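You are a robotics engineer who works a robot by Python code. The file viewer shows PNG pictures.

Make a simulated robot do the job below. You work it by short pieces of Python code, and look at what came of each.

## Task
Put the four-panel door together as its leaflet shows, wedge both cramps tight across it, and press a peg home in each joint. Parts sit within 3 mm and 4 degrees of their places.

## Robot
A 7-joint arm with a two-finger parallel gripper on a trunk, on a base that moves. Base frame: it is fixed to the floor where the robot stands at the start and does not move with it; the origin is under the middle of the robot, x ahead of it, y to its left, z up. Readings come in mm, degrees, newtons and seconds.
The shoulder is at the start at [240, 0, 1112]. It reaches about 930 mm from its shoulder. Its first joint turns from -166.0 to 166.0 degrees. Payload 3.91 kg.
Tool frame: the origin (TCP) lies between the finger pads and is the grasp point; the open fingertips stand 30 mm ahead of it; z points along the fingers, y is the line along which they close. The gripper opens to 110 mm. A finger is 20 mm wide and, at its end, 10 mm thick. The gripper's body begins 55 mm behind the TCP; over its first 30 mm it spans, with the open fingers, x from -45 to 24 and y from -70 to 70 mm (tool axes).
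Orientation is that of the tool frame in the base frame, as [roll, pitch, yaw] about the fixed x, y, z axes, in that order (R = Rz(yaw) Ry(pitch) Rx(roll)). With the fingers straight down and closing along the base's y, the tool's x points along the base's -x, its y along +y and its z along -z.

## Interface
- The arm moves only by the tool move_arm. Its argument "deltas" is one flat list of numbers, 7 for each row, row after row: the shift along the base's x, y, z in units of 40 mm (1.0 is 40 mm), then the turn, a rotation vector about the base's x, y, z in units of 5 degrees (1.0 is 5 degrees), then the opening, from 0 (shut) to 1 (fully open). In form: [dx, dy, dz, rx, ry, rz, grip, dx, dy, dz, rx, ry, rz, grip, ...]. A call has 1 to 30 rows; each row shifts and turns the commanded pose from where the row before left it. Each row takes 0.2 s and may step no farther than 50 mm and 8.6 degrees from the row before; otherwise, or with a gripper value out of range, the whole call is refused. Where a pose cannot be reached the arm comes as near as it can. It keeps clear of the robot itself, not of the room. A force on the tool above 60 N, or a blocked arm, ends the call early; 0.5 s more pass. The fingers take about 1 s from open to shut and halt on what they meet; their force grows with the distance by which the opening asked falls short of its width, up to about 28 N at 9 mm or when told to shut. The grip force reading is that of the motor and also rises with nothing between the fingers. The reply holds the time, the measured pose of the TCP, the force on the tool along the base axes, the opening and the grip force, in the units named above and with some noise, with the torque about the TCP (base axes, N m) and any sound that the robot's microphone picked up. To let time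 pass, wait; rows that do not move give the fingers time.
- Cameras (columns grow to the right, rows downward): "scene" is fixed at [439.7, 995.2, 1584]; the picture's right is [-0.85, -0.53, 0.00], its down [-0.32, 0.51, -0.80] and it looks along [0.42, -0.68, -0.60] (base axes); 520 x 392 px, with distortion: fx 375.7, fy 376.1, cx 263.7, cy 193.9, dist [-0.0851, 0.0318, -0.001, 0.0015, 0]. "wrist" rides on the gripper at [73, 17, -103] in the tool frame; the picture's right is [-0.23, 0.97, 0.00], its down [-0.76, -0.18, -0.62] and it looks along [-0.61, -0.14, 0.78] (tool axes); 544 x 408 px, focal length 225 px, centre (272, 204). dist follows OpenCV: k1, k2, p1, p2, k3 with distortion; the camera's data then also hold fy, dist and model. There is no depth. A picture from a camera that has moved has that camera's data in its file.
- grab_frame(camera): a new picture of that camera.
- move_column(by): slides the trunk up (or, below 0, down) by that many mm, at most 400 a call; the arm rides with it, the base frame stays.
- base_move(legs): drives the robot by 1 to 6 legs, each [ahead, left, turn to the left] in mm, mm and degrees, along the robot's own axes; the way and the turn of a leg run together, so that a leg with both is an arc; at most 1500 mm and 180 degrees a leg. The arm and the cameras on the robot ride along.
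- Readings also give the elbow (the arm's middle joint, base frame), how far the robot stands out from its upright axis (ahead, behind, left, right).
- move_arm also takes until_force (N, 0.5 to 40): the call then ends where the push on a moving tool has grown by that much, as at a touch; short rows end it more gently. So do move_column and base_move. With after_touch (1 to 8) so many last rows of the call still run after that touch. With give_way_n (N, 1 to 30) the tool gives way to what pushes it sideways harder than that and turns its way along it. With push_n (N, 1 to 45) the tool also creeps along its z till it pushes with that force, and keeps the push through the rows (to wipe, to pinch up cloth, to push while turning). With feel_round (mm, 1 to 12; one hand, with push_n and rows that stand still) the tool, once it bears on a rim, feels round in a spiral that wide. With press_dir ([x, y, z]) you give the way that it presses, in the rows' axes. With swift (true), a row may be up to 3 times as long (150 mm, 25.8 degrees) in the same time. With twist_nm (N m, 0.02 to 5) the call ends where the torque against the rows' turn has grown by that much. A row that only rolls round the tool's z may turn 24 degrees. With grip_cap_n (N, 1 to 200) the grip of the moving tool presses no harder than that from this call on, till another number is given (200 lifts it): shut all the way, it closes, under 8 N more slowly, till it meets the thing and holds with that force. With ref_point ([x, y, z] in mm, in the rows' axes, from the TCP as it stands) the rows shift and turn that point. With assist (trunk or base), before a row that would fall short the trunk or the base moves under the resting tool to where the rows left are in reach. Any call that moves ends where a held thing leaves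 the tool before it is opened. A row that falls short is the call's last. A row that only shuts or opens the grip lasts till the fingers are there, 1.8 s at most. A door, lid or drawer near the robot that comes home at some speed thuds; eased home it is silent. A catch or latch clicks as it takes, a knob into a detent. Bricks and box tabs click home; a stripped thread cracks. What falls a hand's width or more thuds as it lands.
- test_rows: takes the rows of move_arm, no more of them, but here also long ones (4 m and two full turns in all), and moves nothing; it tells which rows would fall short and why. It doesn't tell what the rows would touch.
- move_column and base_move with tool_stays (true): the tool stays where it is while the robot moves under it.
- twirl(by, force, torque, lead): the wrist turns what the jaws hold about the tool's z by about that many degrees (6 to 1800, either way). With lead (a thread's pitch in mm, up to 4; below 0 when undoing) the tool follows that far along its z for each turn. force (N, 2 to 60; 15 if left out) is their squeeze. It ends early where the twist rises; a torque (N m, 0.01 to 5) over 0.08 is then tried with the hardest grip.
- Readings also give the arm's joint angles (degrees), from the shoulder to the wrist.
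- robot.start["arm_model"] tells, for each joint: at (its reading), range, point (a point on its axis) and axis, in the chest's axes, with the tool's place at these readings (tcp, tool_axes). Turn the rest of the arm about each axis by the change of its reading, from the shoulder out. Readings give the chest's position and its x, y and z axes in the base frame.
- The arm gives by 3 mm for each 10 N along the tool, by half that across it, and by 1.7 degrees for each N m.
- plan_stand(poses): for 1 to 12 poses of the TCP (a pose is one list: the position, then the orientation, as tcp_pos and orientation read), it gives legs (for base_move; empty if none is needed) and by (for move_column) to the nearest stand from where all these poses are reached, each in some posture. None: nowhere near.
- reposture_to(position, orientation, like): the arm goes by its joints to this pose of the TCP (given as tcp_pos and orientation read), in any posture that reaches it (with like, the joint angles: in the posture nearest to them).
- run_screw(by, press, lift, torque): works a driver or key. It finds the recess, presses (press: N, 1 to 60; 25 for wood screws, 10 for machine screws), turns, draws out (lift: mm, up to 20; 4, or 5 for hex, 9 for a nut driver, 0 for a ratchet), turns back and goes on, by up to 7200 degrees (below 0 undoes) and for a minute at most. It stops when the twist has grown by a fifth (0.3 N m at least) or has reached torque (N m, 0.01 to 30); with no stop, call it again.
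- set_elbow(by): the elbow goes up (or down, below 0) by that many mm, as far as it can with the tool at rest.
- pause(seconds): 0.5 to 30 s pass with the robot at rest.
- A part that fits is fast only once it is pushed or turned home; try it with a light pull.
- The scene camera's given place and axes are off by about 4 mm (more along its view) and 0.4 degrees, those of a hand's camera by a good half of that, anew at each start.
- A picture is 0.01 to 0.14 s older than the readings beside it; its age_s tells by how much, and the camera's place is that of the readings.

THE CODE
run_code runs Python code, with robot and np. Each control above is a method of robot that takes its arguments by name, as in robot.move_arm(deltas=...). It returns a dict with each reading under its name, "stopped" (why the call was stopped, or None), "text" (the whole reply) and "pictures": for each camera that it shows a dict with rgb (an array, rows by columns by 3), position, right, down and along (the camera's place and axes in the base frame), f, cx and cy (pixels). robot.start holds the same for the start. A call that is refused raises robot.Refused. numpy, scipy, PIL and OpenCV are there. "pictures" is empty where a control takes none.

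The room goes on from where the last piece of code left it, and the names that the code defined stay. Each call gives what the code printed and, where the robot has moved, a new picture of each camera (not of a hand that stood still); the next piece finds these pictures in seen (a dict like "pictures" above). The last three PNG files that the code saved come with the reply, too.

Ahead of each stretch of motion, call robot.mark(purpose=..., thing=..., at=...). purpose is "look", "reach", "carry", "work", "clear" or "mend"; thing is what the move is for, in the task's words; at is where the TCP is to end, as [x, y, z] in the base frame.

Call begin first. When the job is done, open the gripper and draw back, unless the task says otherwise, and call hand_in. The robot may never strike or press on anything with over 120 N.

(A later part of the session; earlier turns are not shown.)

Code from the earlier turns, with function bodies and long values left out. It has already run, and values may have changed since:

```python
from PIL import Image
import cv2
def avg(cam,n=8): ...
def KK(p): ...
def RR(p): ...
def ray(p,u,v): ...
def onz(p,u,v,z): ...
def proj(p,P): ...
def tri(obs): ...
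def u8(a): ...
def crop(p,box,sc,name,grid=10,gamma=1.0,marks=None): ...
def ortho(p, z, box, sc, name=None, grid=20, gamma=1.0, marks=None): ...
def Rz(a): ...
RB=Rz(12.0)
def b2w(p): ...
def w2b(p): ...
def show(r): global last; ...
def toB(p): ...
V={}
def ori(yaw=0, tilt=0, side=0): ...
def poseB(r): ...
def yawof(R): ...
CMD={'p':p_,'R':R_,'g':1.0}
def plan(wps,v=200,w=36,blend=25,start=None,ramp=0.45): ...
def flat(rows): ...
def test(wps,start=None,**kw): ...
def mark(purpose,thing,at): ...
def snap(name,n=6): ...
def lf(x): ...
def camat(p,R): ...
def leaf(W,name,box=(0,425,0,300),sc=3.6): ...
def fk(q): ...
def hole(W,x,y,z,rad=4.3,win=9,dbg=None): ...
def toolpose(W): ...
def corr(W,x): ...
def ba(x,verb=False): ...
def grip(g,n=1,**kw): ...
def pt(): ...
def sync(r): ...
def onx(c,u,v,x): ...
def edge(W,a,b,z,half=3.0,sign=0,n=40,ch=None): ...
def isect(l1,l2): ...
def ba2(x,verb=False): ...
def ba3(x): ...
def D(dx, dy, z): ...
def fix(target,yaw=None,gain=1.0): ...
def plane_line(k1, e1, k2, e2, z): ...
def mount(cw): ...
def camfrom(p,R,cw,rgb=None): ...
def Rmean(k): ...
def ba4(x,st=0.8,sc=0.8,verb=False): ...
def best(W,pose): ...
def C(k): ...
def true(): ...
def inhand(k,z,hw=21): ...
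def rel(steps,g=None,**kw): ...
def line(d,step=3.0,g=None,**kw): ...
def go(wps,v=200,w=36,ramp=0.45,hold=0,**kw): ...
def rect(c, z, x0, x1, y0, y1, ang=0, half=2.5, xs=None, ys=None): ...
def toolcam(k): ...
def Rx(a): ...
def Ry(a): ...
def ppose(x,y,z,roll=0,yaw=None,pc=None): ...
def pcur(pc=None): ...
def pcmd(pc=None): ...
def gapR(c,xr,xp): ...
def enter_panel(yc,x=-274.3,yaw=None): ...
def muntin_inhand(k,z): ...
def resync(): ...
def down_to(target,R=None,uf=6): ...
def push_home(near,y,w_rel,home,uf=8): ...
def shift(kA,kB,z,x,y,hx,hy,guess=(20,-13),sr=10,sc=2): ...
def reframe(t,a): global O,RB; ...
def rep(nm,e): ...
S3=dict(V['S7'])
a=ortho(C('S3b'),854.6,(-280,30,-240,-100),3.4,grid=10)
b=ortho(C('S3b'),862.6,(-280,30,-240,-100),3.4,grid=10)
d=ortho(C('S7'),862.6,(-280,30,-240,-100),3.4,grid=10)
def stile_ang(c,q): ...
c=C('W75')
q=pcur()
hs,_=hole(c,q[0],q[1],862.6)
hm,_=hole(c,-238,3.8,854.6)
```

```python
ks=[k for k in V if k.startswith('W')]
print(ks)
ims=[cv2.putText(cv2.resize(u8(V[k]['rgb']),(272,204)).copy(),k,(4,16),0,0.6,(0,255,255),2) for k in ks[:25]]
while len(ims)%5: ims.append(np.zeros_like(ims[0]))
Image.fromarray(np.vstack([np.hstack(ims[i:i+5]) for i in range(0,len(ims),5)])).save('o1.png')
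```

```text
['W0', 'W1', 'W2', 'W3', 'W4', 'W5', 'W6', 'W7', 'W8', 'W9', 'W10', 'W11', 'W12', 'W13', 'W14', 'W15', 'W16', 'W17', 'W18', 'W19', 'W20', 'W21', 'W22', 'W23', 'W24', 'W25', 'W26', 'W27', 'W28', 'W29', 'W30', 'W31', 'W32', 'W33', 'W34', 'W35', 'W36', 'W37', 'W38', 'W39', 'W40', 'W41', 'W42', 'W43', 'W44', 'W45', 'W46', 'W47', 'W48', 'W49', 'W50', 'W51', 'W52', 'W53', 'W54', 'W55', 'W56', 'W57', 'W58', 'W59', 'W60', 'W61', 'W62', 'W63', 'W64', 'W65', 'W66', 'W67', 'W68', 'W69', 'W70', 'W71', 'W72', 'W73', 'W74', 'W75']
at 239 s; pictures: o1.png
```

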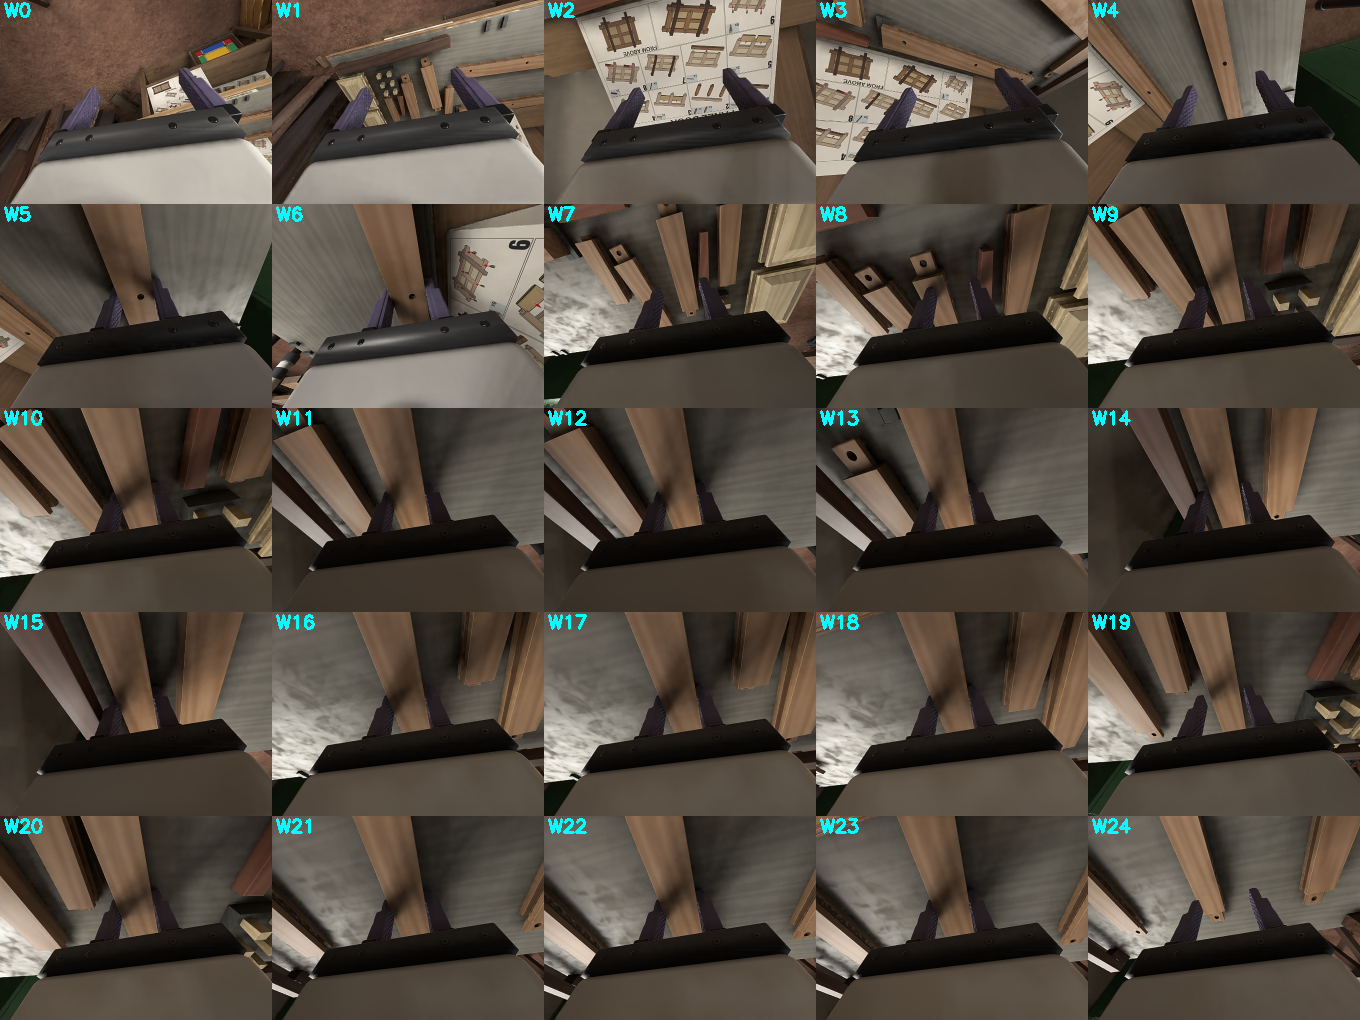

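```python
def big(k,box,s,g=0.7):
    im=V[k]['rgb'].astype(float)[box[1]:box[3],box[0]:box[2]]
    return cv2.resize(u8(255*(im/255)**g),None,fx=s,fy=s,interpolation=cv2.INTER_CUBIC)
Image.fromarray(big('W4',(0,0,272,230),4.5)).save('o1.png')
Image.fromarray(big('W1',(280,40,544,240),4.5)).save('o2.png')
Image.fromarray(big('W5',(0,130,180,330),5)).save('o3.png')
```

```text
at 239 s; pictures: o1.png, o2.png, o3.png
```

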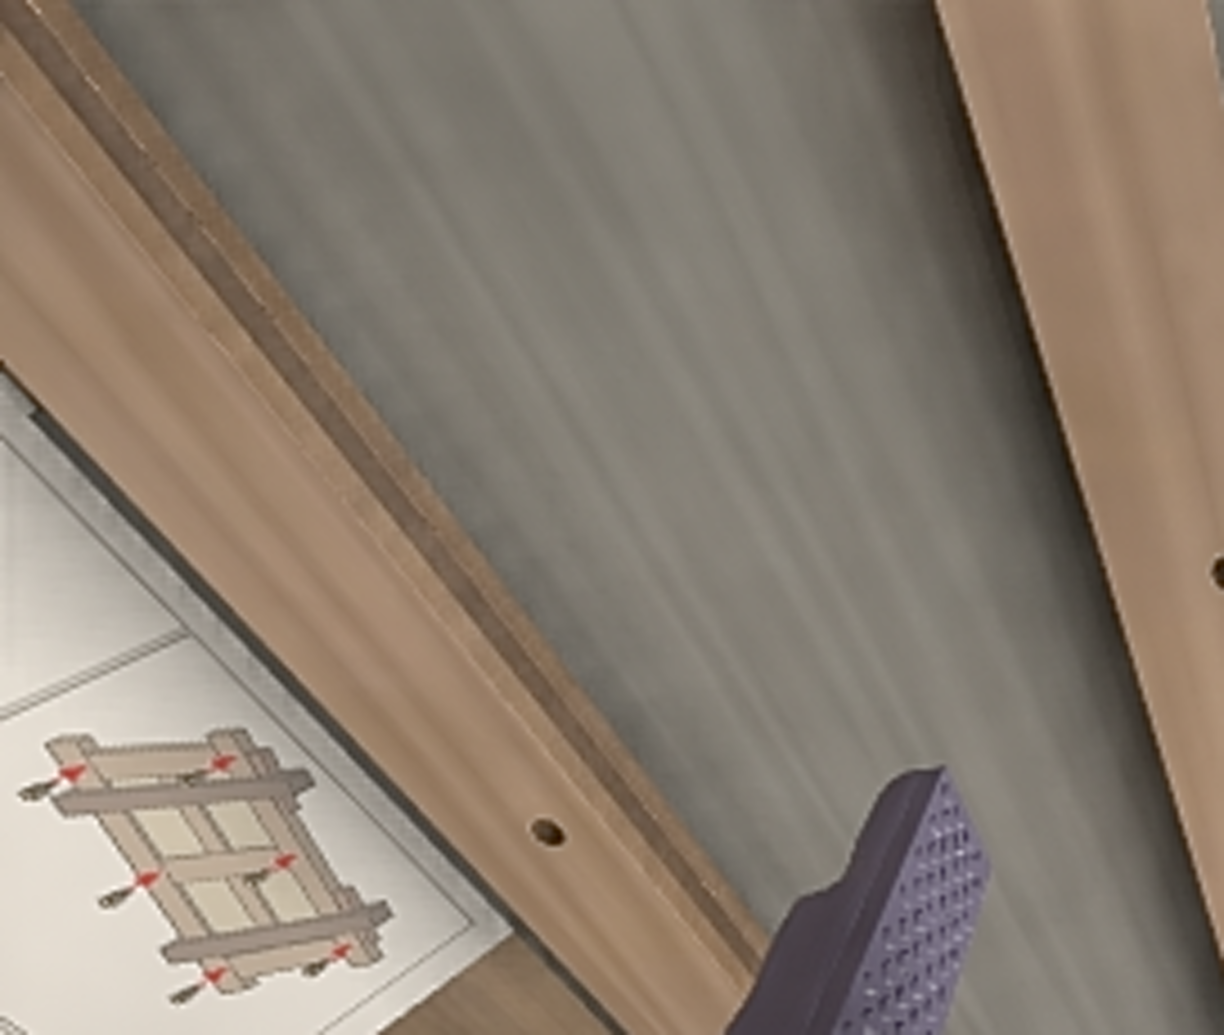

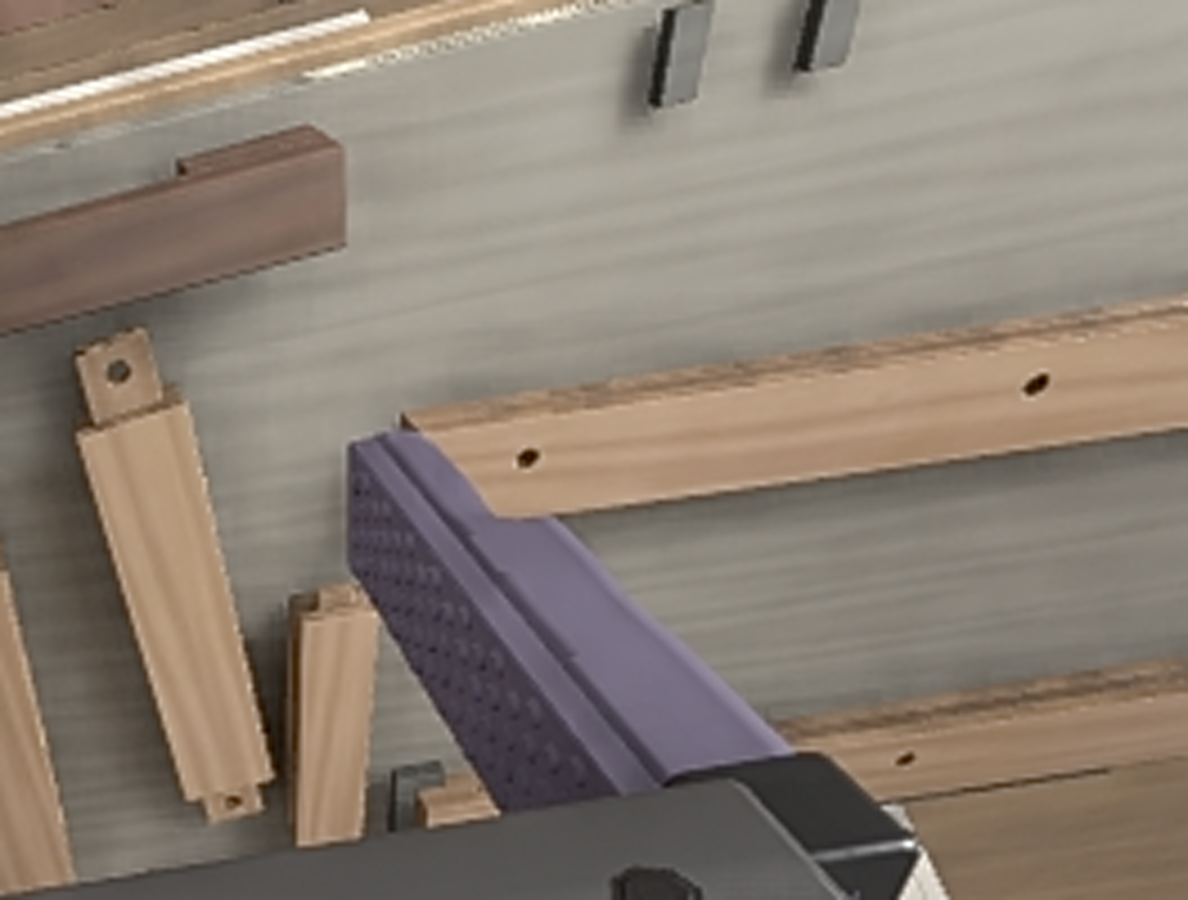

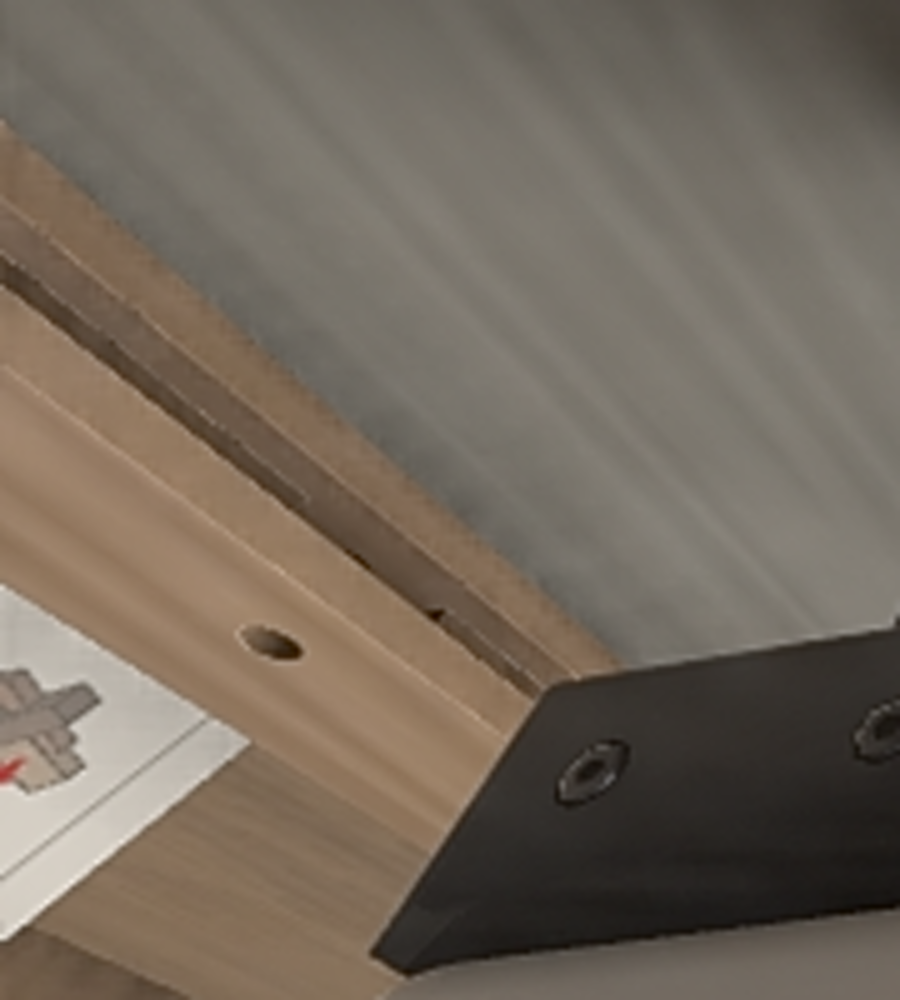

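```python
c5=C('W5'); print(c5['position'])
a=ortho(c5,846.6,(-45,10,-50,60),10,grid=5,gamma=0.7)
b=ortho(c5,862.6,(-45,10,-50,60),10,grid=5,gamma=0.7)
Image.fromarray(np.vstack([a,b])).save('o1.png')
```

```text
[-213.32265763  -83.82994338  973.4766671 ]
at 239 s; pictures: o1.png
```

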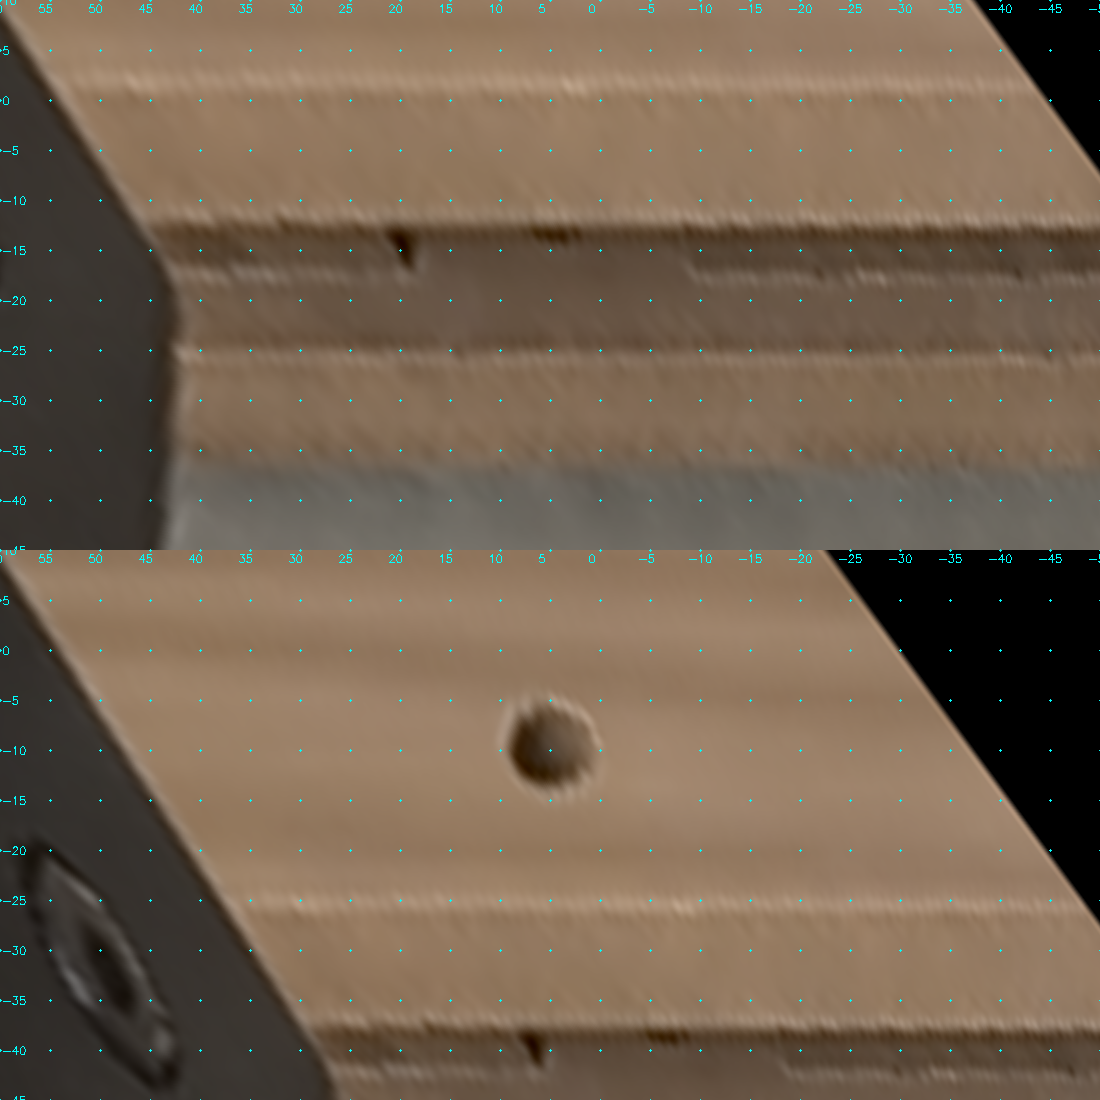

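```python
def st(name):
    global c,hs,hm
    pt(); W=snap(name); c=C(name)
    q=pcur(); hs,_=hole(c,q[0],q[1],862.6); 
    e=edge(c,(-150,-18),(-215,-18),862.6,half=4,ch=[1,-1,0]); e2=edge(c,(-150,26),(-215,26),862.6,half=4,ch=[1,-1,0])
    print('stile hole',hs.round(1),'ang',stile_ang(c,hs),'mid rail edges',e[1].round(1),e2[1].round(1))
    ortho(c,854.6,(-300,-180,-60,100),6,'o1.png',grid=10)
r=rel([(1.5,-0.7,0.1)]+[(1.45,0,0)]*4+[(0,0,0)]*2,until_force=10); st('W76')
```

```text
stop: None | tcpB [-265.4   27.5  871.3] ori [180.0, 0.0, -76.2] | FB [-2.4  1.  -0.3] T [0.0, 0.0, 0.12] | grip 41.8 27.5 | q [-92.3, 82.3, 91.8, 125.9, 97.3, 93.0, 55.2]
   true [-266.2    27.55  870.89] [91.63  0.04  0.05] cmd [-264.88   27.38  869.55] [91.5  0.   0. ]
stile hole [-260.9   -1.5  862.6] ang [np.float64(1.55), 0.04, np.float64(1.56), 0.04] mid rail edges [-215.   -17.3] [-215.    24.6]
at 241 s; pictures: scene, wrist, o1.png
```

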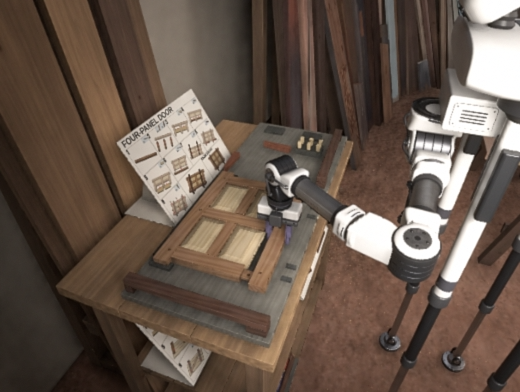

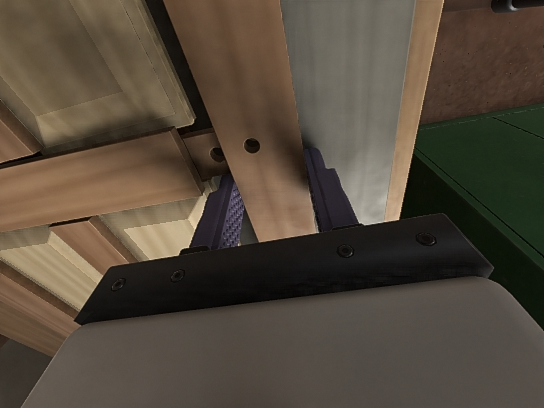

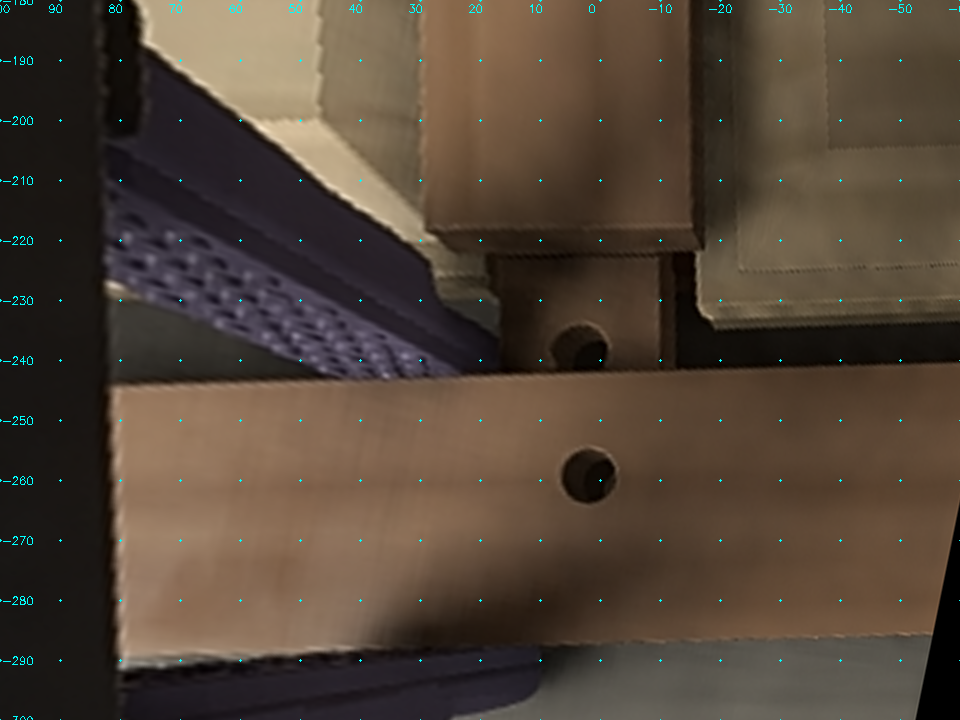

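```python
r=rel([(-0.5,1.3,0),(0,1.4,0),(0,1.4,0),(0,1.4,0),(0,0,0),(1.4,0,0),(1.4,0,0),(1.4,0,0),(0,0,0),(0,0,0)],until_force=12); st('W77')
```

```text
stop: None | tcpB [-263.2   33.3  870.8] ori [179.8, -0.1, -75.5] | FB [-4.2 -1.5  0. ] T [-0.05, -0.01, 0.44] | grip 41.8 28.1 | q [-92.4, 82.4, 91.7, 124.9, 97.1, 92.9, 55.7]
   true [-263.25   32.56  870.9 ] [92.23  0.16  0.14] cmd [-261.18   32.88  869.55] [91.5  0.   0. ]
stile hole [-257.6    3.5  862.6] ang [np.float64(2.35), 0.03, np.float64(2.35), 0.05] mid rail edges [-215.   -17.7] [-215.    24.2]
at 243 s; pictures: scene, wrist, o1.png
```

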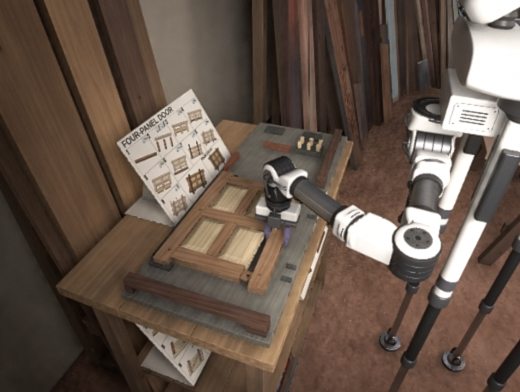

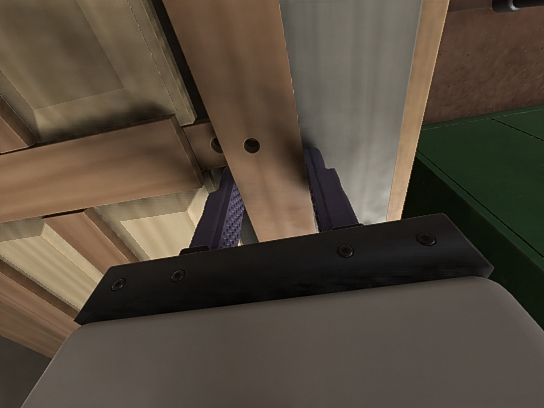

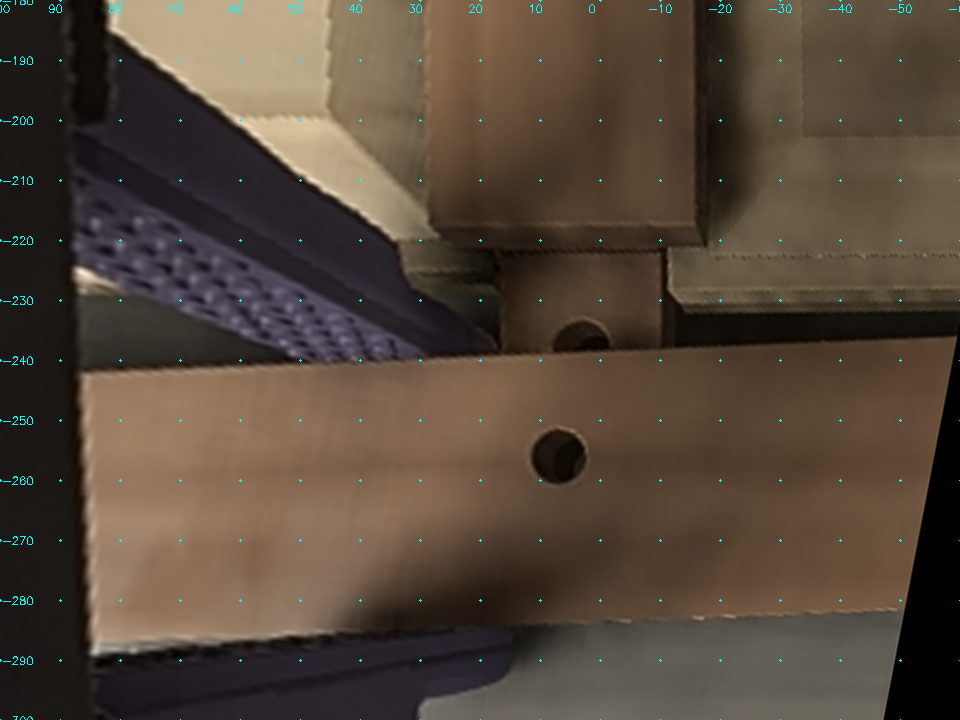

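```python
V['S8']=toB(avg('scene',30))
ortho(C('S8'),854.6,(-320,-140,60,260),5,'o1.png',grid=10,gamma=0.8)
def scrop(k,Pc,half,s,name,g=0.8):
    cc=C(k); u,v=proj(cc,np.array([Pc],float))[0]; u=int(u);v=int(v)
    im=V[k]['rgb'].astype(float)[max(0,v-half):v+half,max(0,u-half):u+half]
    o=cv2.resize(u8(255*(im/255)**g),None,fx=s,fy=s,interpolation=cv2.INTER_CUBIC)
    if name: Image.fromarray(o).save(name)
    return o
scrop('S8',[-240,185,850],40,12,'o2.png')
```

```text
at 243 s; pictures: o1.png, o2.png
```

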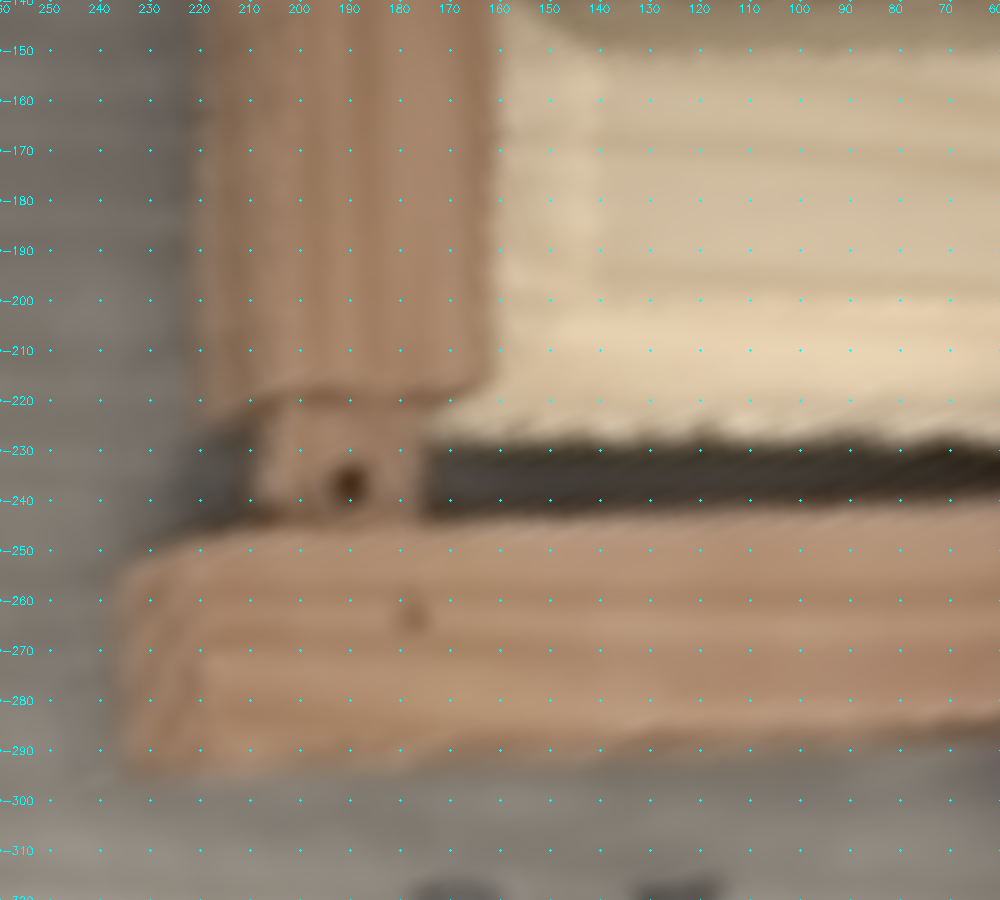

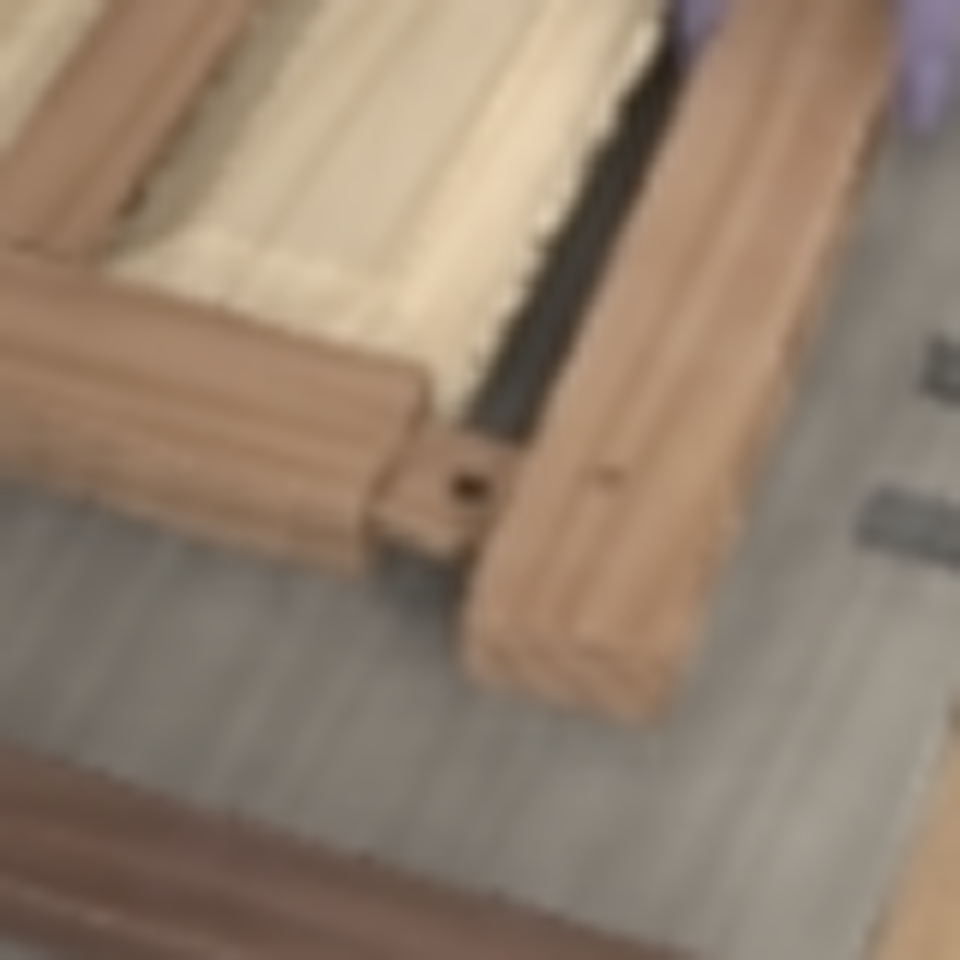

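```python
q=pcmd(); print(q)
a=ppose(q[0]-0.3,q[1],q[2]+0.2,yaw=93.3); b=ppose(q[0]-0.3,q[1]+4.6,q[2]+0.2,yaw=93.3)
r=go([(a[0],a[1],None,3),(b[0],b[1],None,7)],w=4,ramp=0.2,until_force=12,hold=2); st('W78')
V['S9']=toB(avg('scene',30))
ortho(C('S9'),854.6,(-320,-140,60,260),5,'o2.png',grid=10,gamma=0.8)
print(hole(C('S9'),-237,190,854.6)[0],hole(C('S8'),-237,190,854.6)[0])
```

```text
[-256.16227607    3.7870005   861.49207668]
stop: None | tcpB [-263.3   35.8  870.4] ori [180.0, -0.2, -75.0] | FB [ 0.3 -2.4  0.2] T [0.01, 0.01, -0.16] | grip 41.8 28.1 | q [-92.7, 82.5, 91.7, 124.7, 97.0, 92.8, 55.5]
   rows 9
   true [-263.44   35.53  870.64] [92.84  0.22  0.07] cmd [-262.39   37.31  869.75] [93.3  0.   0. ]
stile hole [-257.6    6.4  862.6] ang [np.float64(2.93), 0.06, np.float64(2.9), 0.06] mid rail edges [-215.   -14.7] [-215.    27.1]
[-237.913534    190.44839428  854.6       ] [-237.5476459   190.23275012  854.6       ]
at 245 s; pictures: scene, wrist, o1.png, o2.png
```

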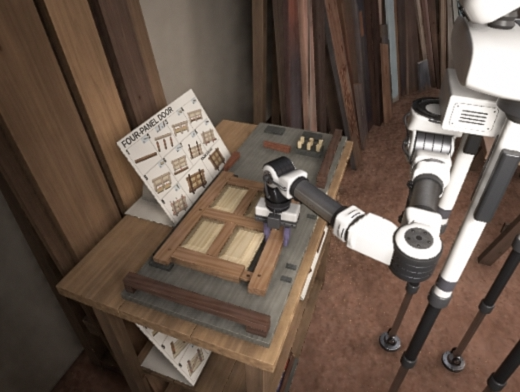

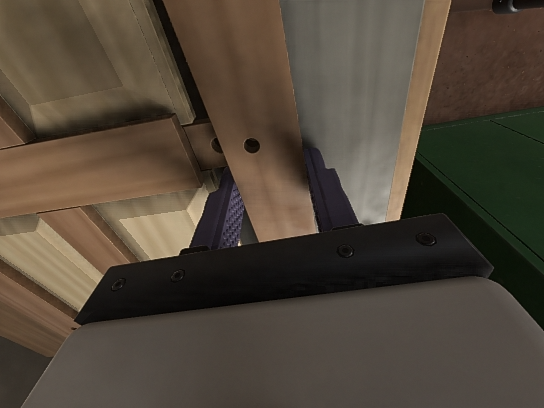

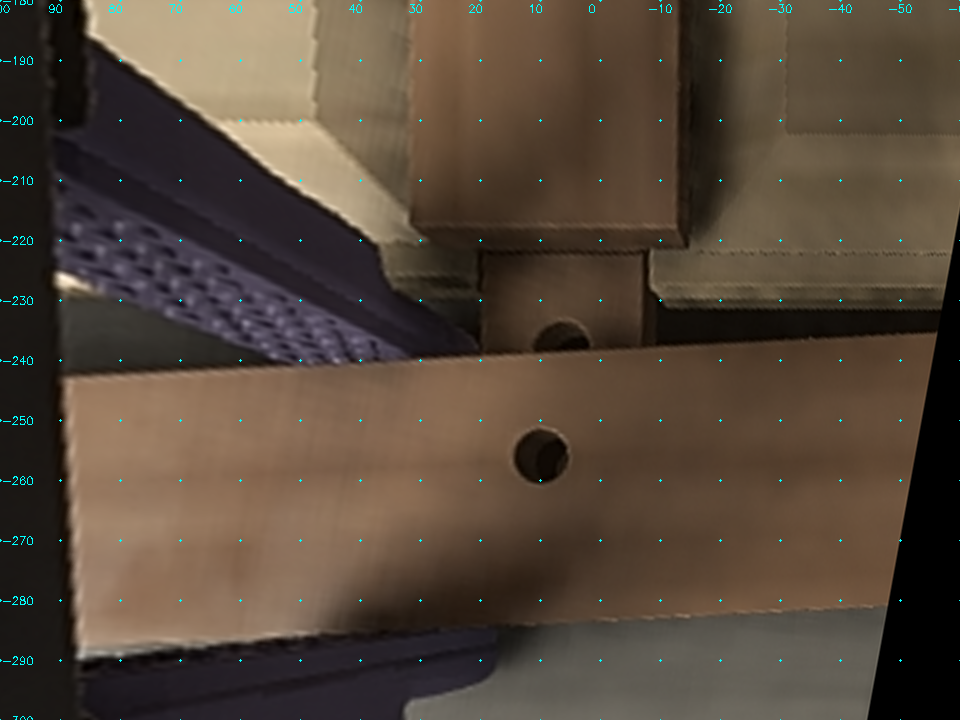

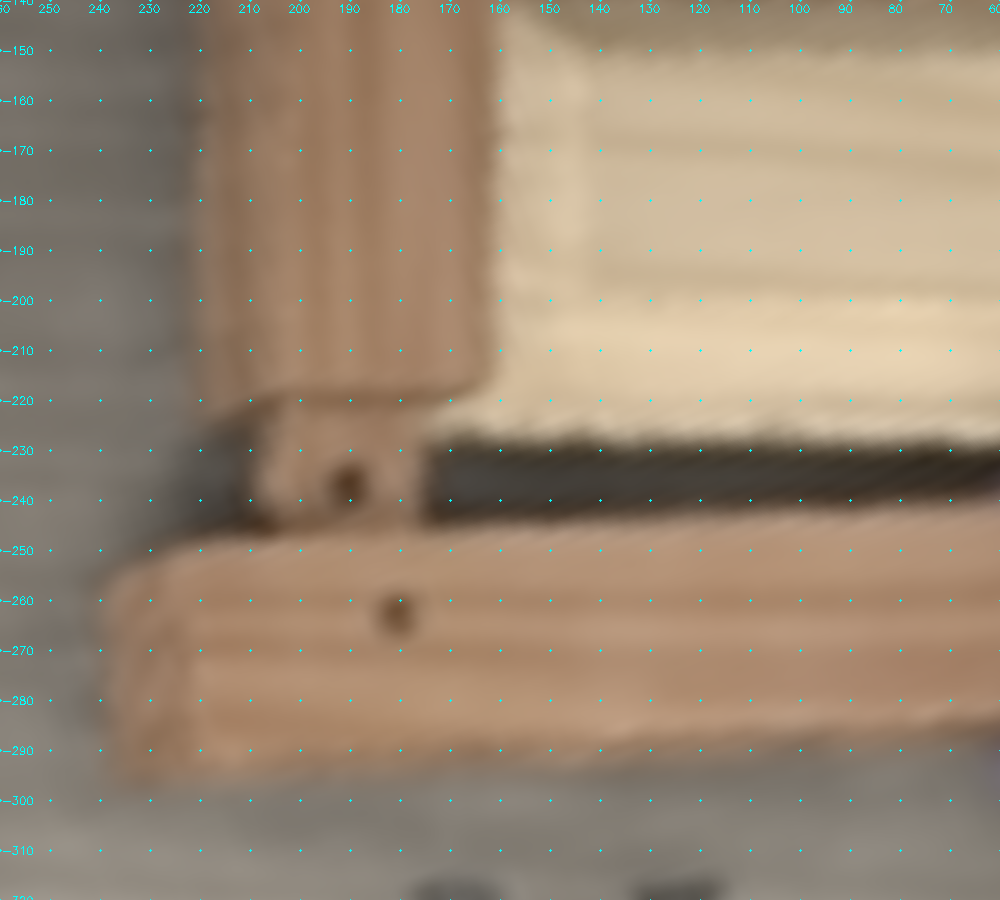

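```python
q=pcmd(); print(q)
a=ppose(q[0],q[1]+2.3,q[2],yaw=93.2); b=ppose(q[0]+0.9,q[1]+1.6,q[2]-0.2,yaw=89.4)
r=go([(a[0],a[1],None,6),(b[0],b[1],None,7)],w=2.5,ramp=0.2,until_force=14,hold=2); st('W79')
V['S10']=toB(avg('scene',30))
ortho(C('S10'),854.6,(-320,-140,60,260),5,'o2.png',grid=10,gamma=0.8)
```

```text
[-256.46227607    8.3870005   861.69207668]
stop: None | tcpB [-259.2   40.2  870.3] ori [180.0, -0.2, -78.4] | FB [-0.1  0.3 -2.6] T [-0.01, 0.0, 0.0] | grip 41.8 27.7 | q [-92.5, 82.8, 91.7, 123.8, 96.8, 92.5, 59.6]
   rows 13
   true [-259.68   39.74  870.39] [89.33  0.23  0.03] cmd [-259.51   39.25  869.55] [89.4  0.   0. ]
stile hole [-255.8   10.1  862.6] ang [np.float64(-0.63), 0.04, np.float64(-0.66), 0.03] mid rail edges [-215.  -14.] [-215.    29.7]
at 248 s; pictures: scene, wrist, o1.png, o2.png
```

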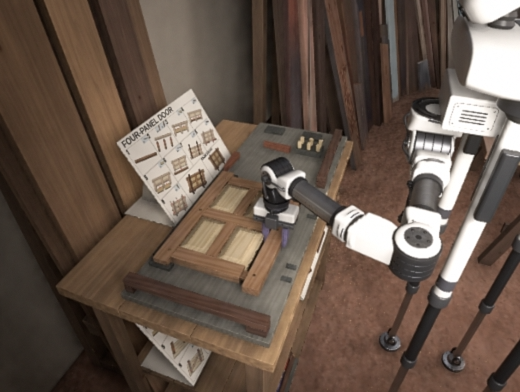

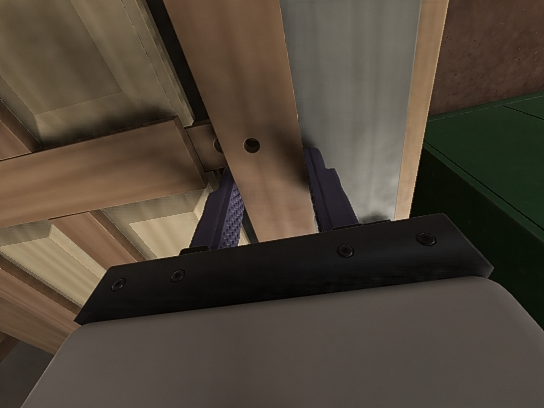

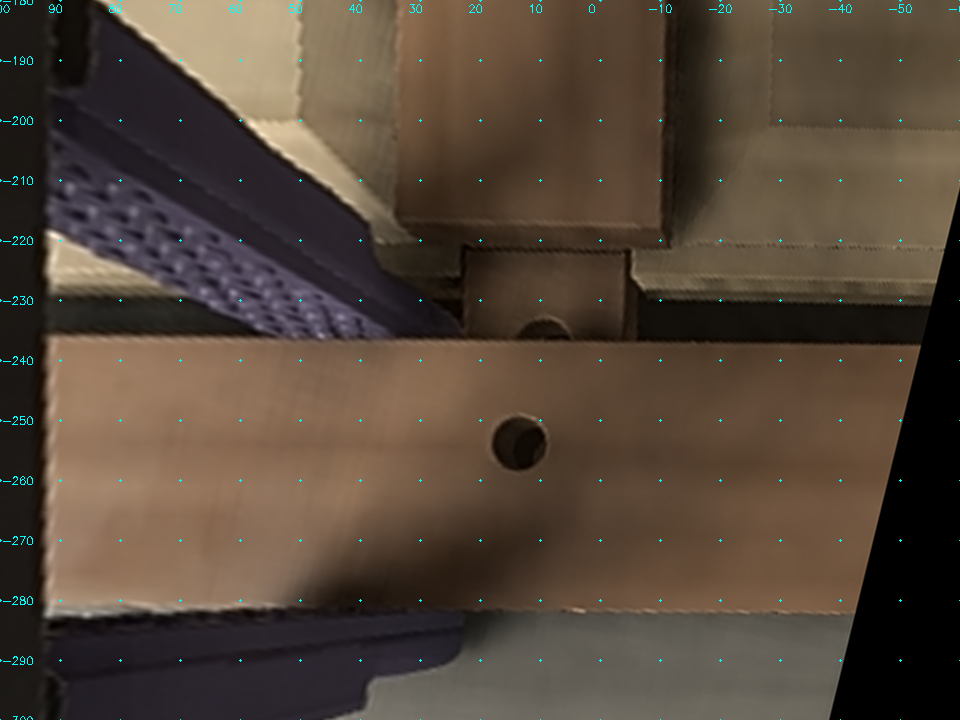

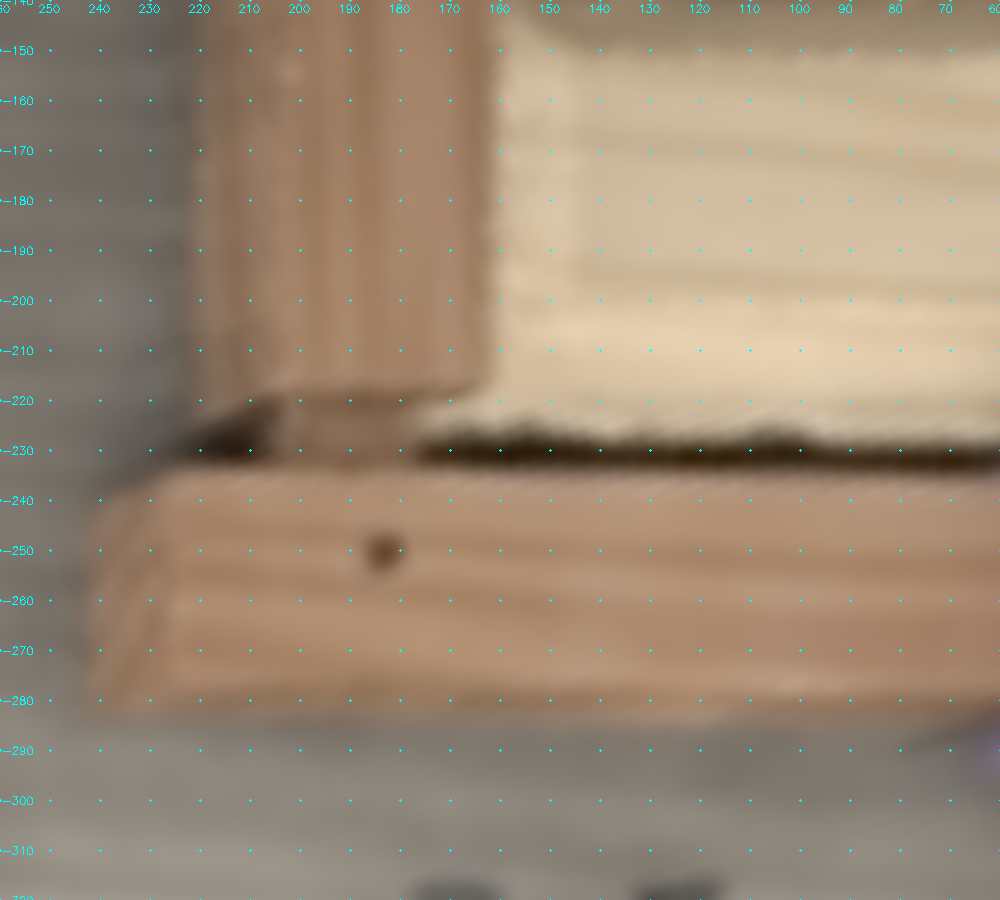

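```python
q=pcmd(); print(q)
b=ppose(q[0]-1.0,q[1]-5.6,q[2],yaw=89.8)
r=go([(b[0],b[1],None,10)],w=2.5,ramp=0.2,until_force=14); st('W80')
```

```text
[-255.56227607    9.9870005   861.49207668]
stop: None | tcpB [-260.7   34.   870.6] ori [180.0, -0.1, -78.2] | FB [-0.9  1.9 -0.7] T [0.0, -0.01, 0.07] | grip 41.8 27.6 | q [-92.1, 82.8, 91.8, 124.5, 96.9, 92.6, 58.4]
   rows 4
   true [-261.21   33.95  870.78] [89.55  0.13  0.06] cmd [-260.72   33.62  869.55] [89.8  0.   0. ]
stile hole [-257.1    4.6  862.6] ang [np.float64(-0.46), 0.04, np.float64(-0.43), 0.04] mid rail edges [-215.   -15.8] [-215.    26.1]
at 249 s; pictures: scene, wrist, o1.png
```

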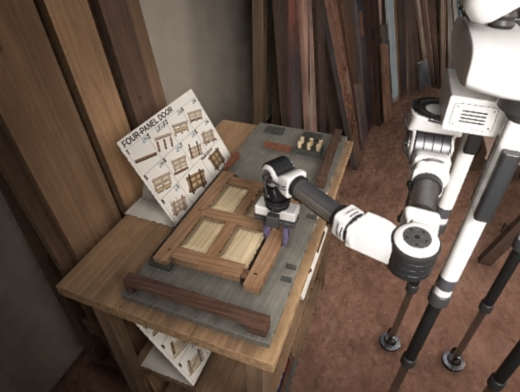

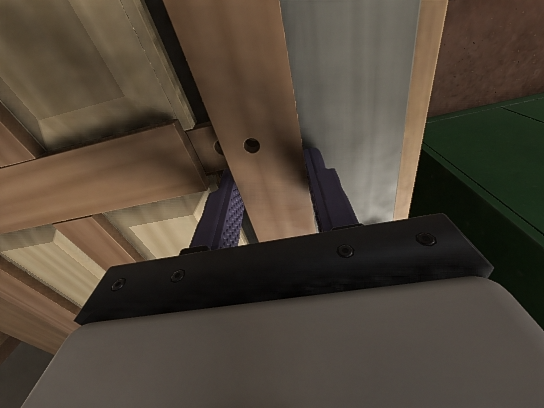

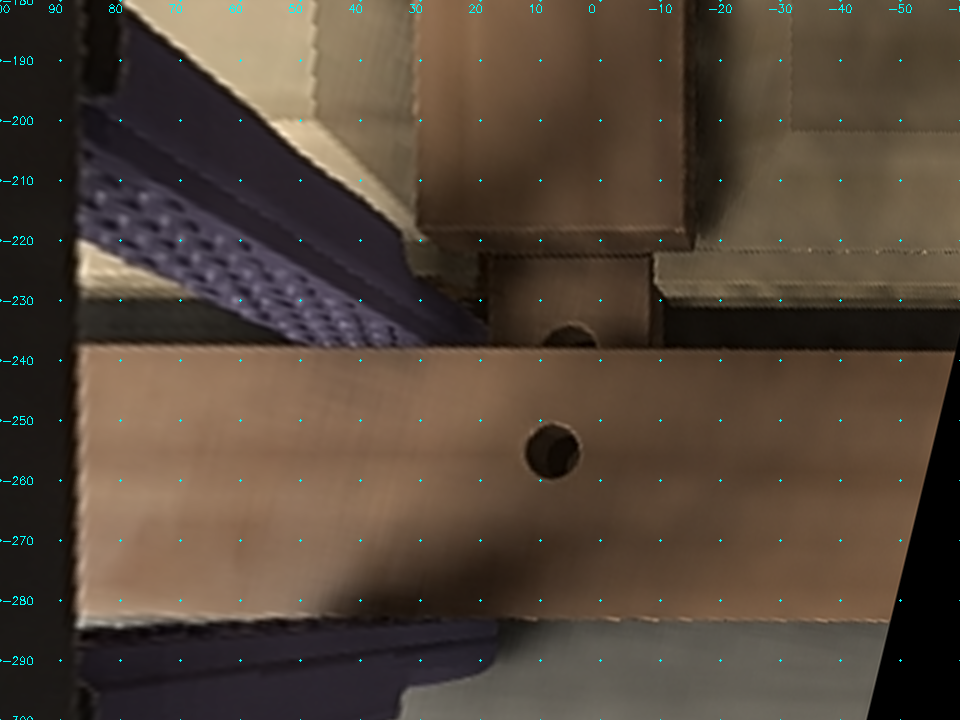

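```python
g=45.6/110.2
mark('clear','second stile',[-262,34,908])
r=rel([(0,0,0,g),(-0.5,0,0,g),(-0.6,0,0,g),(0,0,0,g),(0,0,0,g)]); pt()
F=np.array(r['ft_force'])@RB
if abs(F[0])<4:
    near=-282.8; xb=near-11.6-5; y=4.6; R=ori(89.8); p=CMD['p'].copy()
    mark('reach','second stile',[xb,y,873])
    r=go([([p[0],p[1],908],None,None,70),([(p[0]+xb)/2,(p[1]+y)/2,912],R,g/2,110),([xb,y,906],R,0.03,110),([xb,y,897],None,0.03,70)],ramp=0.25); p,_=pt()
    W=snap('W81'); c=C('W81'); hs,_=hole(c,-257,4.6,862.6); print(hs,stile_ang(c,hs))
```

```text
stop: None | tcpB [-261.2   33.6  870.4] ori [180.0, -0.1, -78.2] | FB [-0.2 -0.8  1.4] T [-0.02, -0.02, 0.0] | grip 45.6 0.0 | q [-92.2, 82.8, 92.0, 124.7, 97.0, 92.5, 58.3]
   true [-262.09   33.4   870.56] [89.53  0.12  0.06] cmd [-261.82   33.62  869.55] [89.8  0.   0. ]
stop: None | tcpB [-300.7    4.   898. ] ori [-179.8, 0.0, -78.3] | FB [ 0.9 -0.2 -0.4] T [-0.02, -0.05, 0.03] | grip 4.5 0.0 | q [-95.4, 84.4, 88.4, 134.1, 93.0, 94.9, 52.2]
   rows 7
   true [-300.86    3.67  898.33] [89.5  -0.   -0.16] cmd [-299.4    4.6  897. ] [89.8  0.   0. ]
[-256.67112337    5.66309397  862.6       ] [np.float64(-0.38), 0.2, np.float64(-0.6), 0.06]
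at 252 s; pictures: scene, wrist
```

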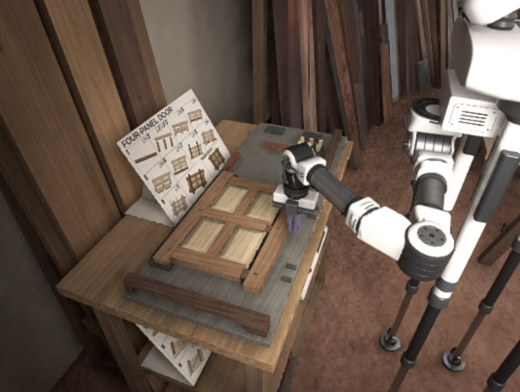

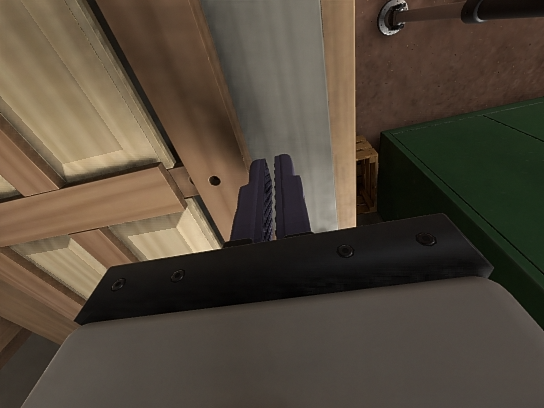

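```python
mark('work','second stile',[-276,4.6,873])
dz=873-p[2]
r=rel([(0,0.2,dz/5)]*5+[(4.7,0,0)]*4+[(3,0,0)]*4,until_force=14); p,_=pt(); print('edge at',p[0]+11.6)
W=snap('W82'); c=C('W82'); hs,_=hole(c,p[0]+11.6+25.7,4.6,862.6); print(hs,stile_ang(c,hs))
ortho(c,862.6,(-280,-100,-60,140),5,'o1.png',grid=10)
V['S11']=toB(avg('scene',20))
ortho(C('S11'),862.6,(-350,40,-260,260),2.0,'o2.png',grid=20)
```

```text
stop: stopped in row 13: the force on the tool changed by as much as was asked; the commanded pose now lies on the row's line, as far along as the tool got | tcpB [-275.3    5.3  871.8] ori [179.5, 0.1, -78.2] | FB [-6.7  2.5 -0.4] T [-0.02, 0.07, 0.04] | grip 3.3 0.0 | q [-91.4, 82.6, 91.8, 129.1, 96.7, 93.7, 53.0]
   true [-275.37    5.21  871.8 ] [89.59 -0.1   0.5 ] cmd [-275.37    5.6   871.67] [89.8  0.   0. ]
edge at -263.7696405140955
[-238.35599267    4.55303734  862.6       ] [np.float64(0.73), 0.35, np.float64(-0.21), 0.2]
at 255 s; pictures: scene, wrist, o1.png, o2.png
```

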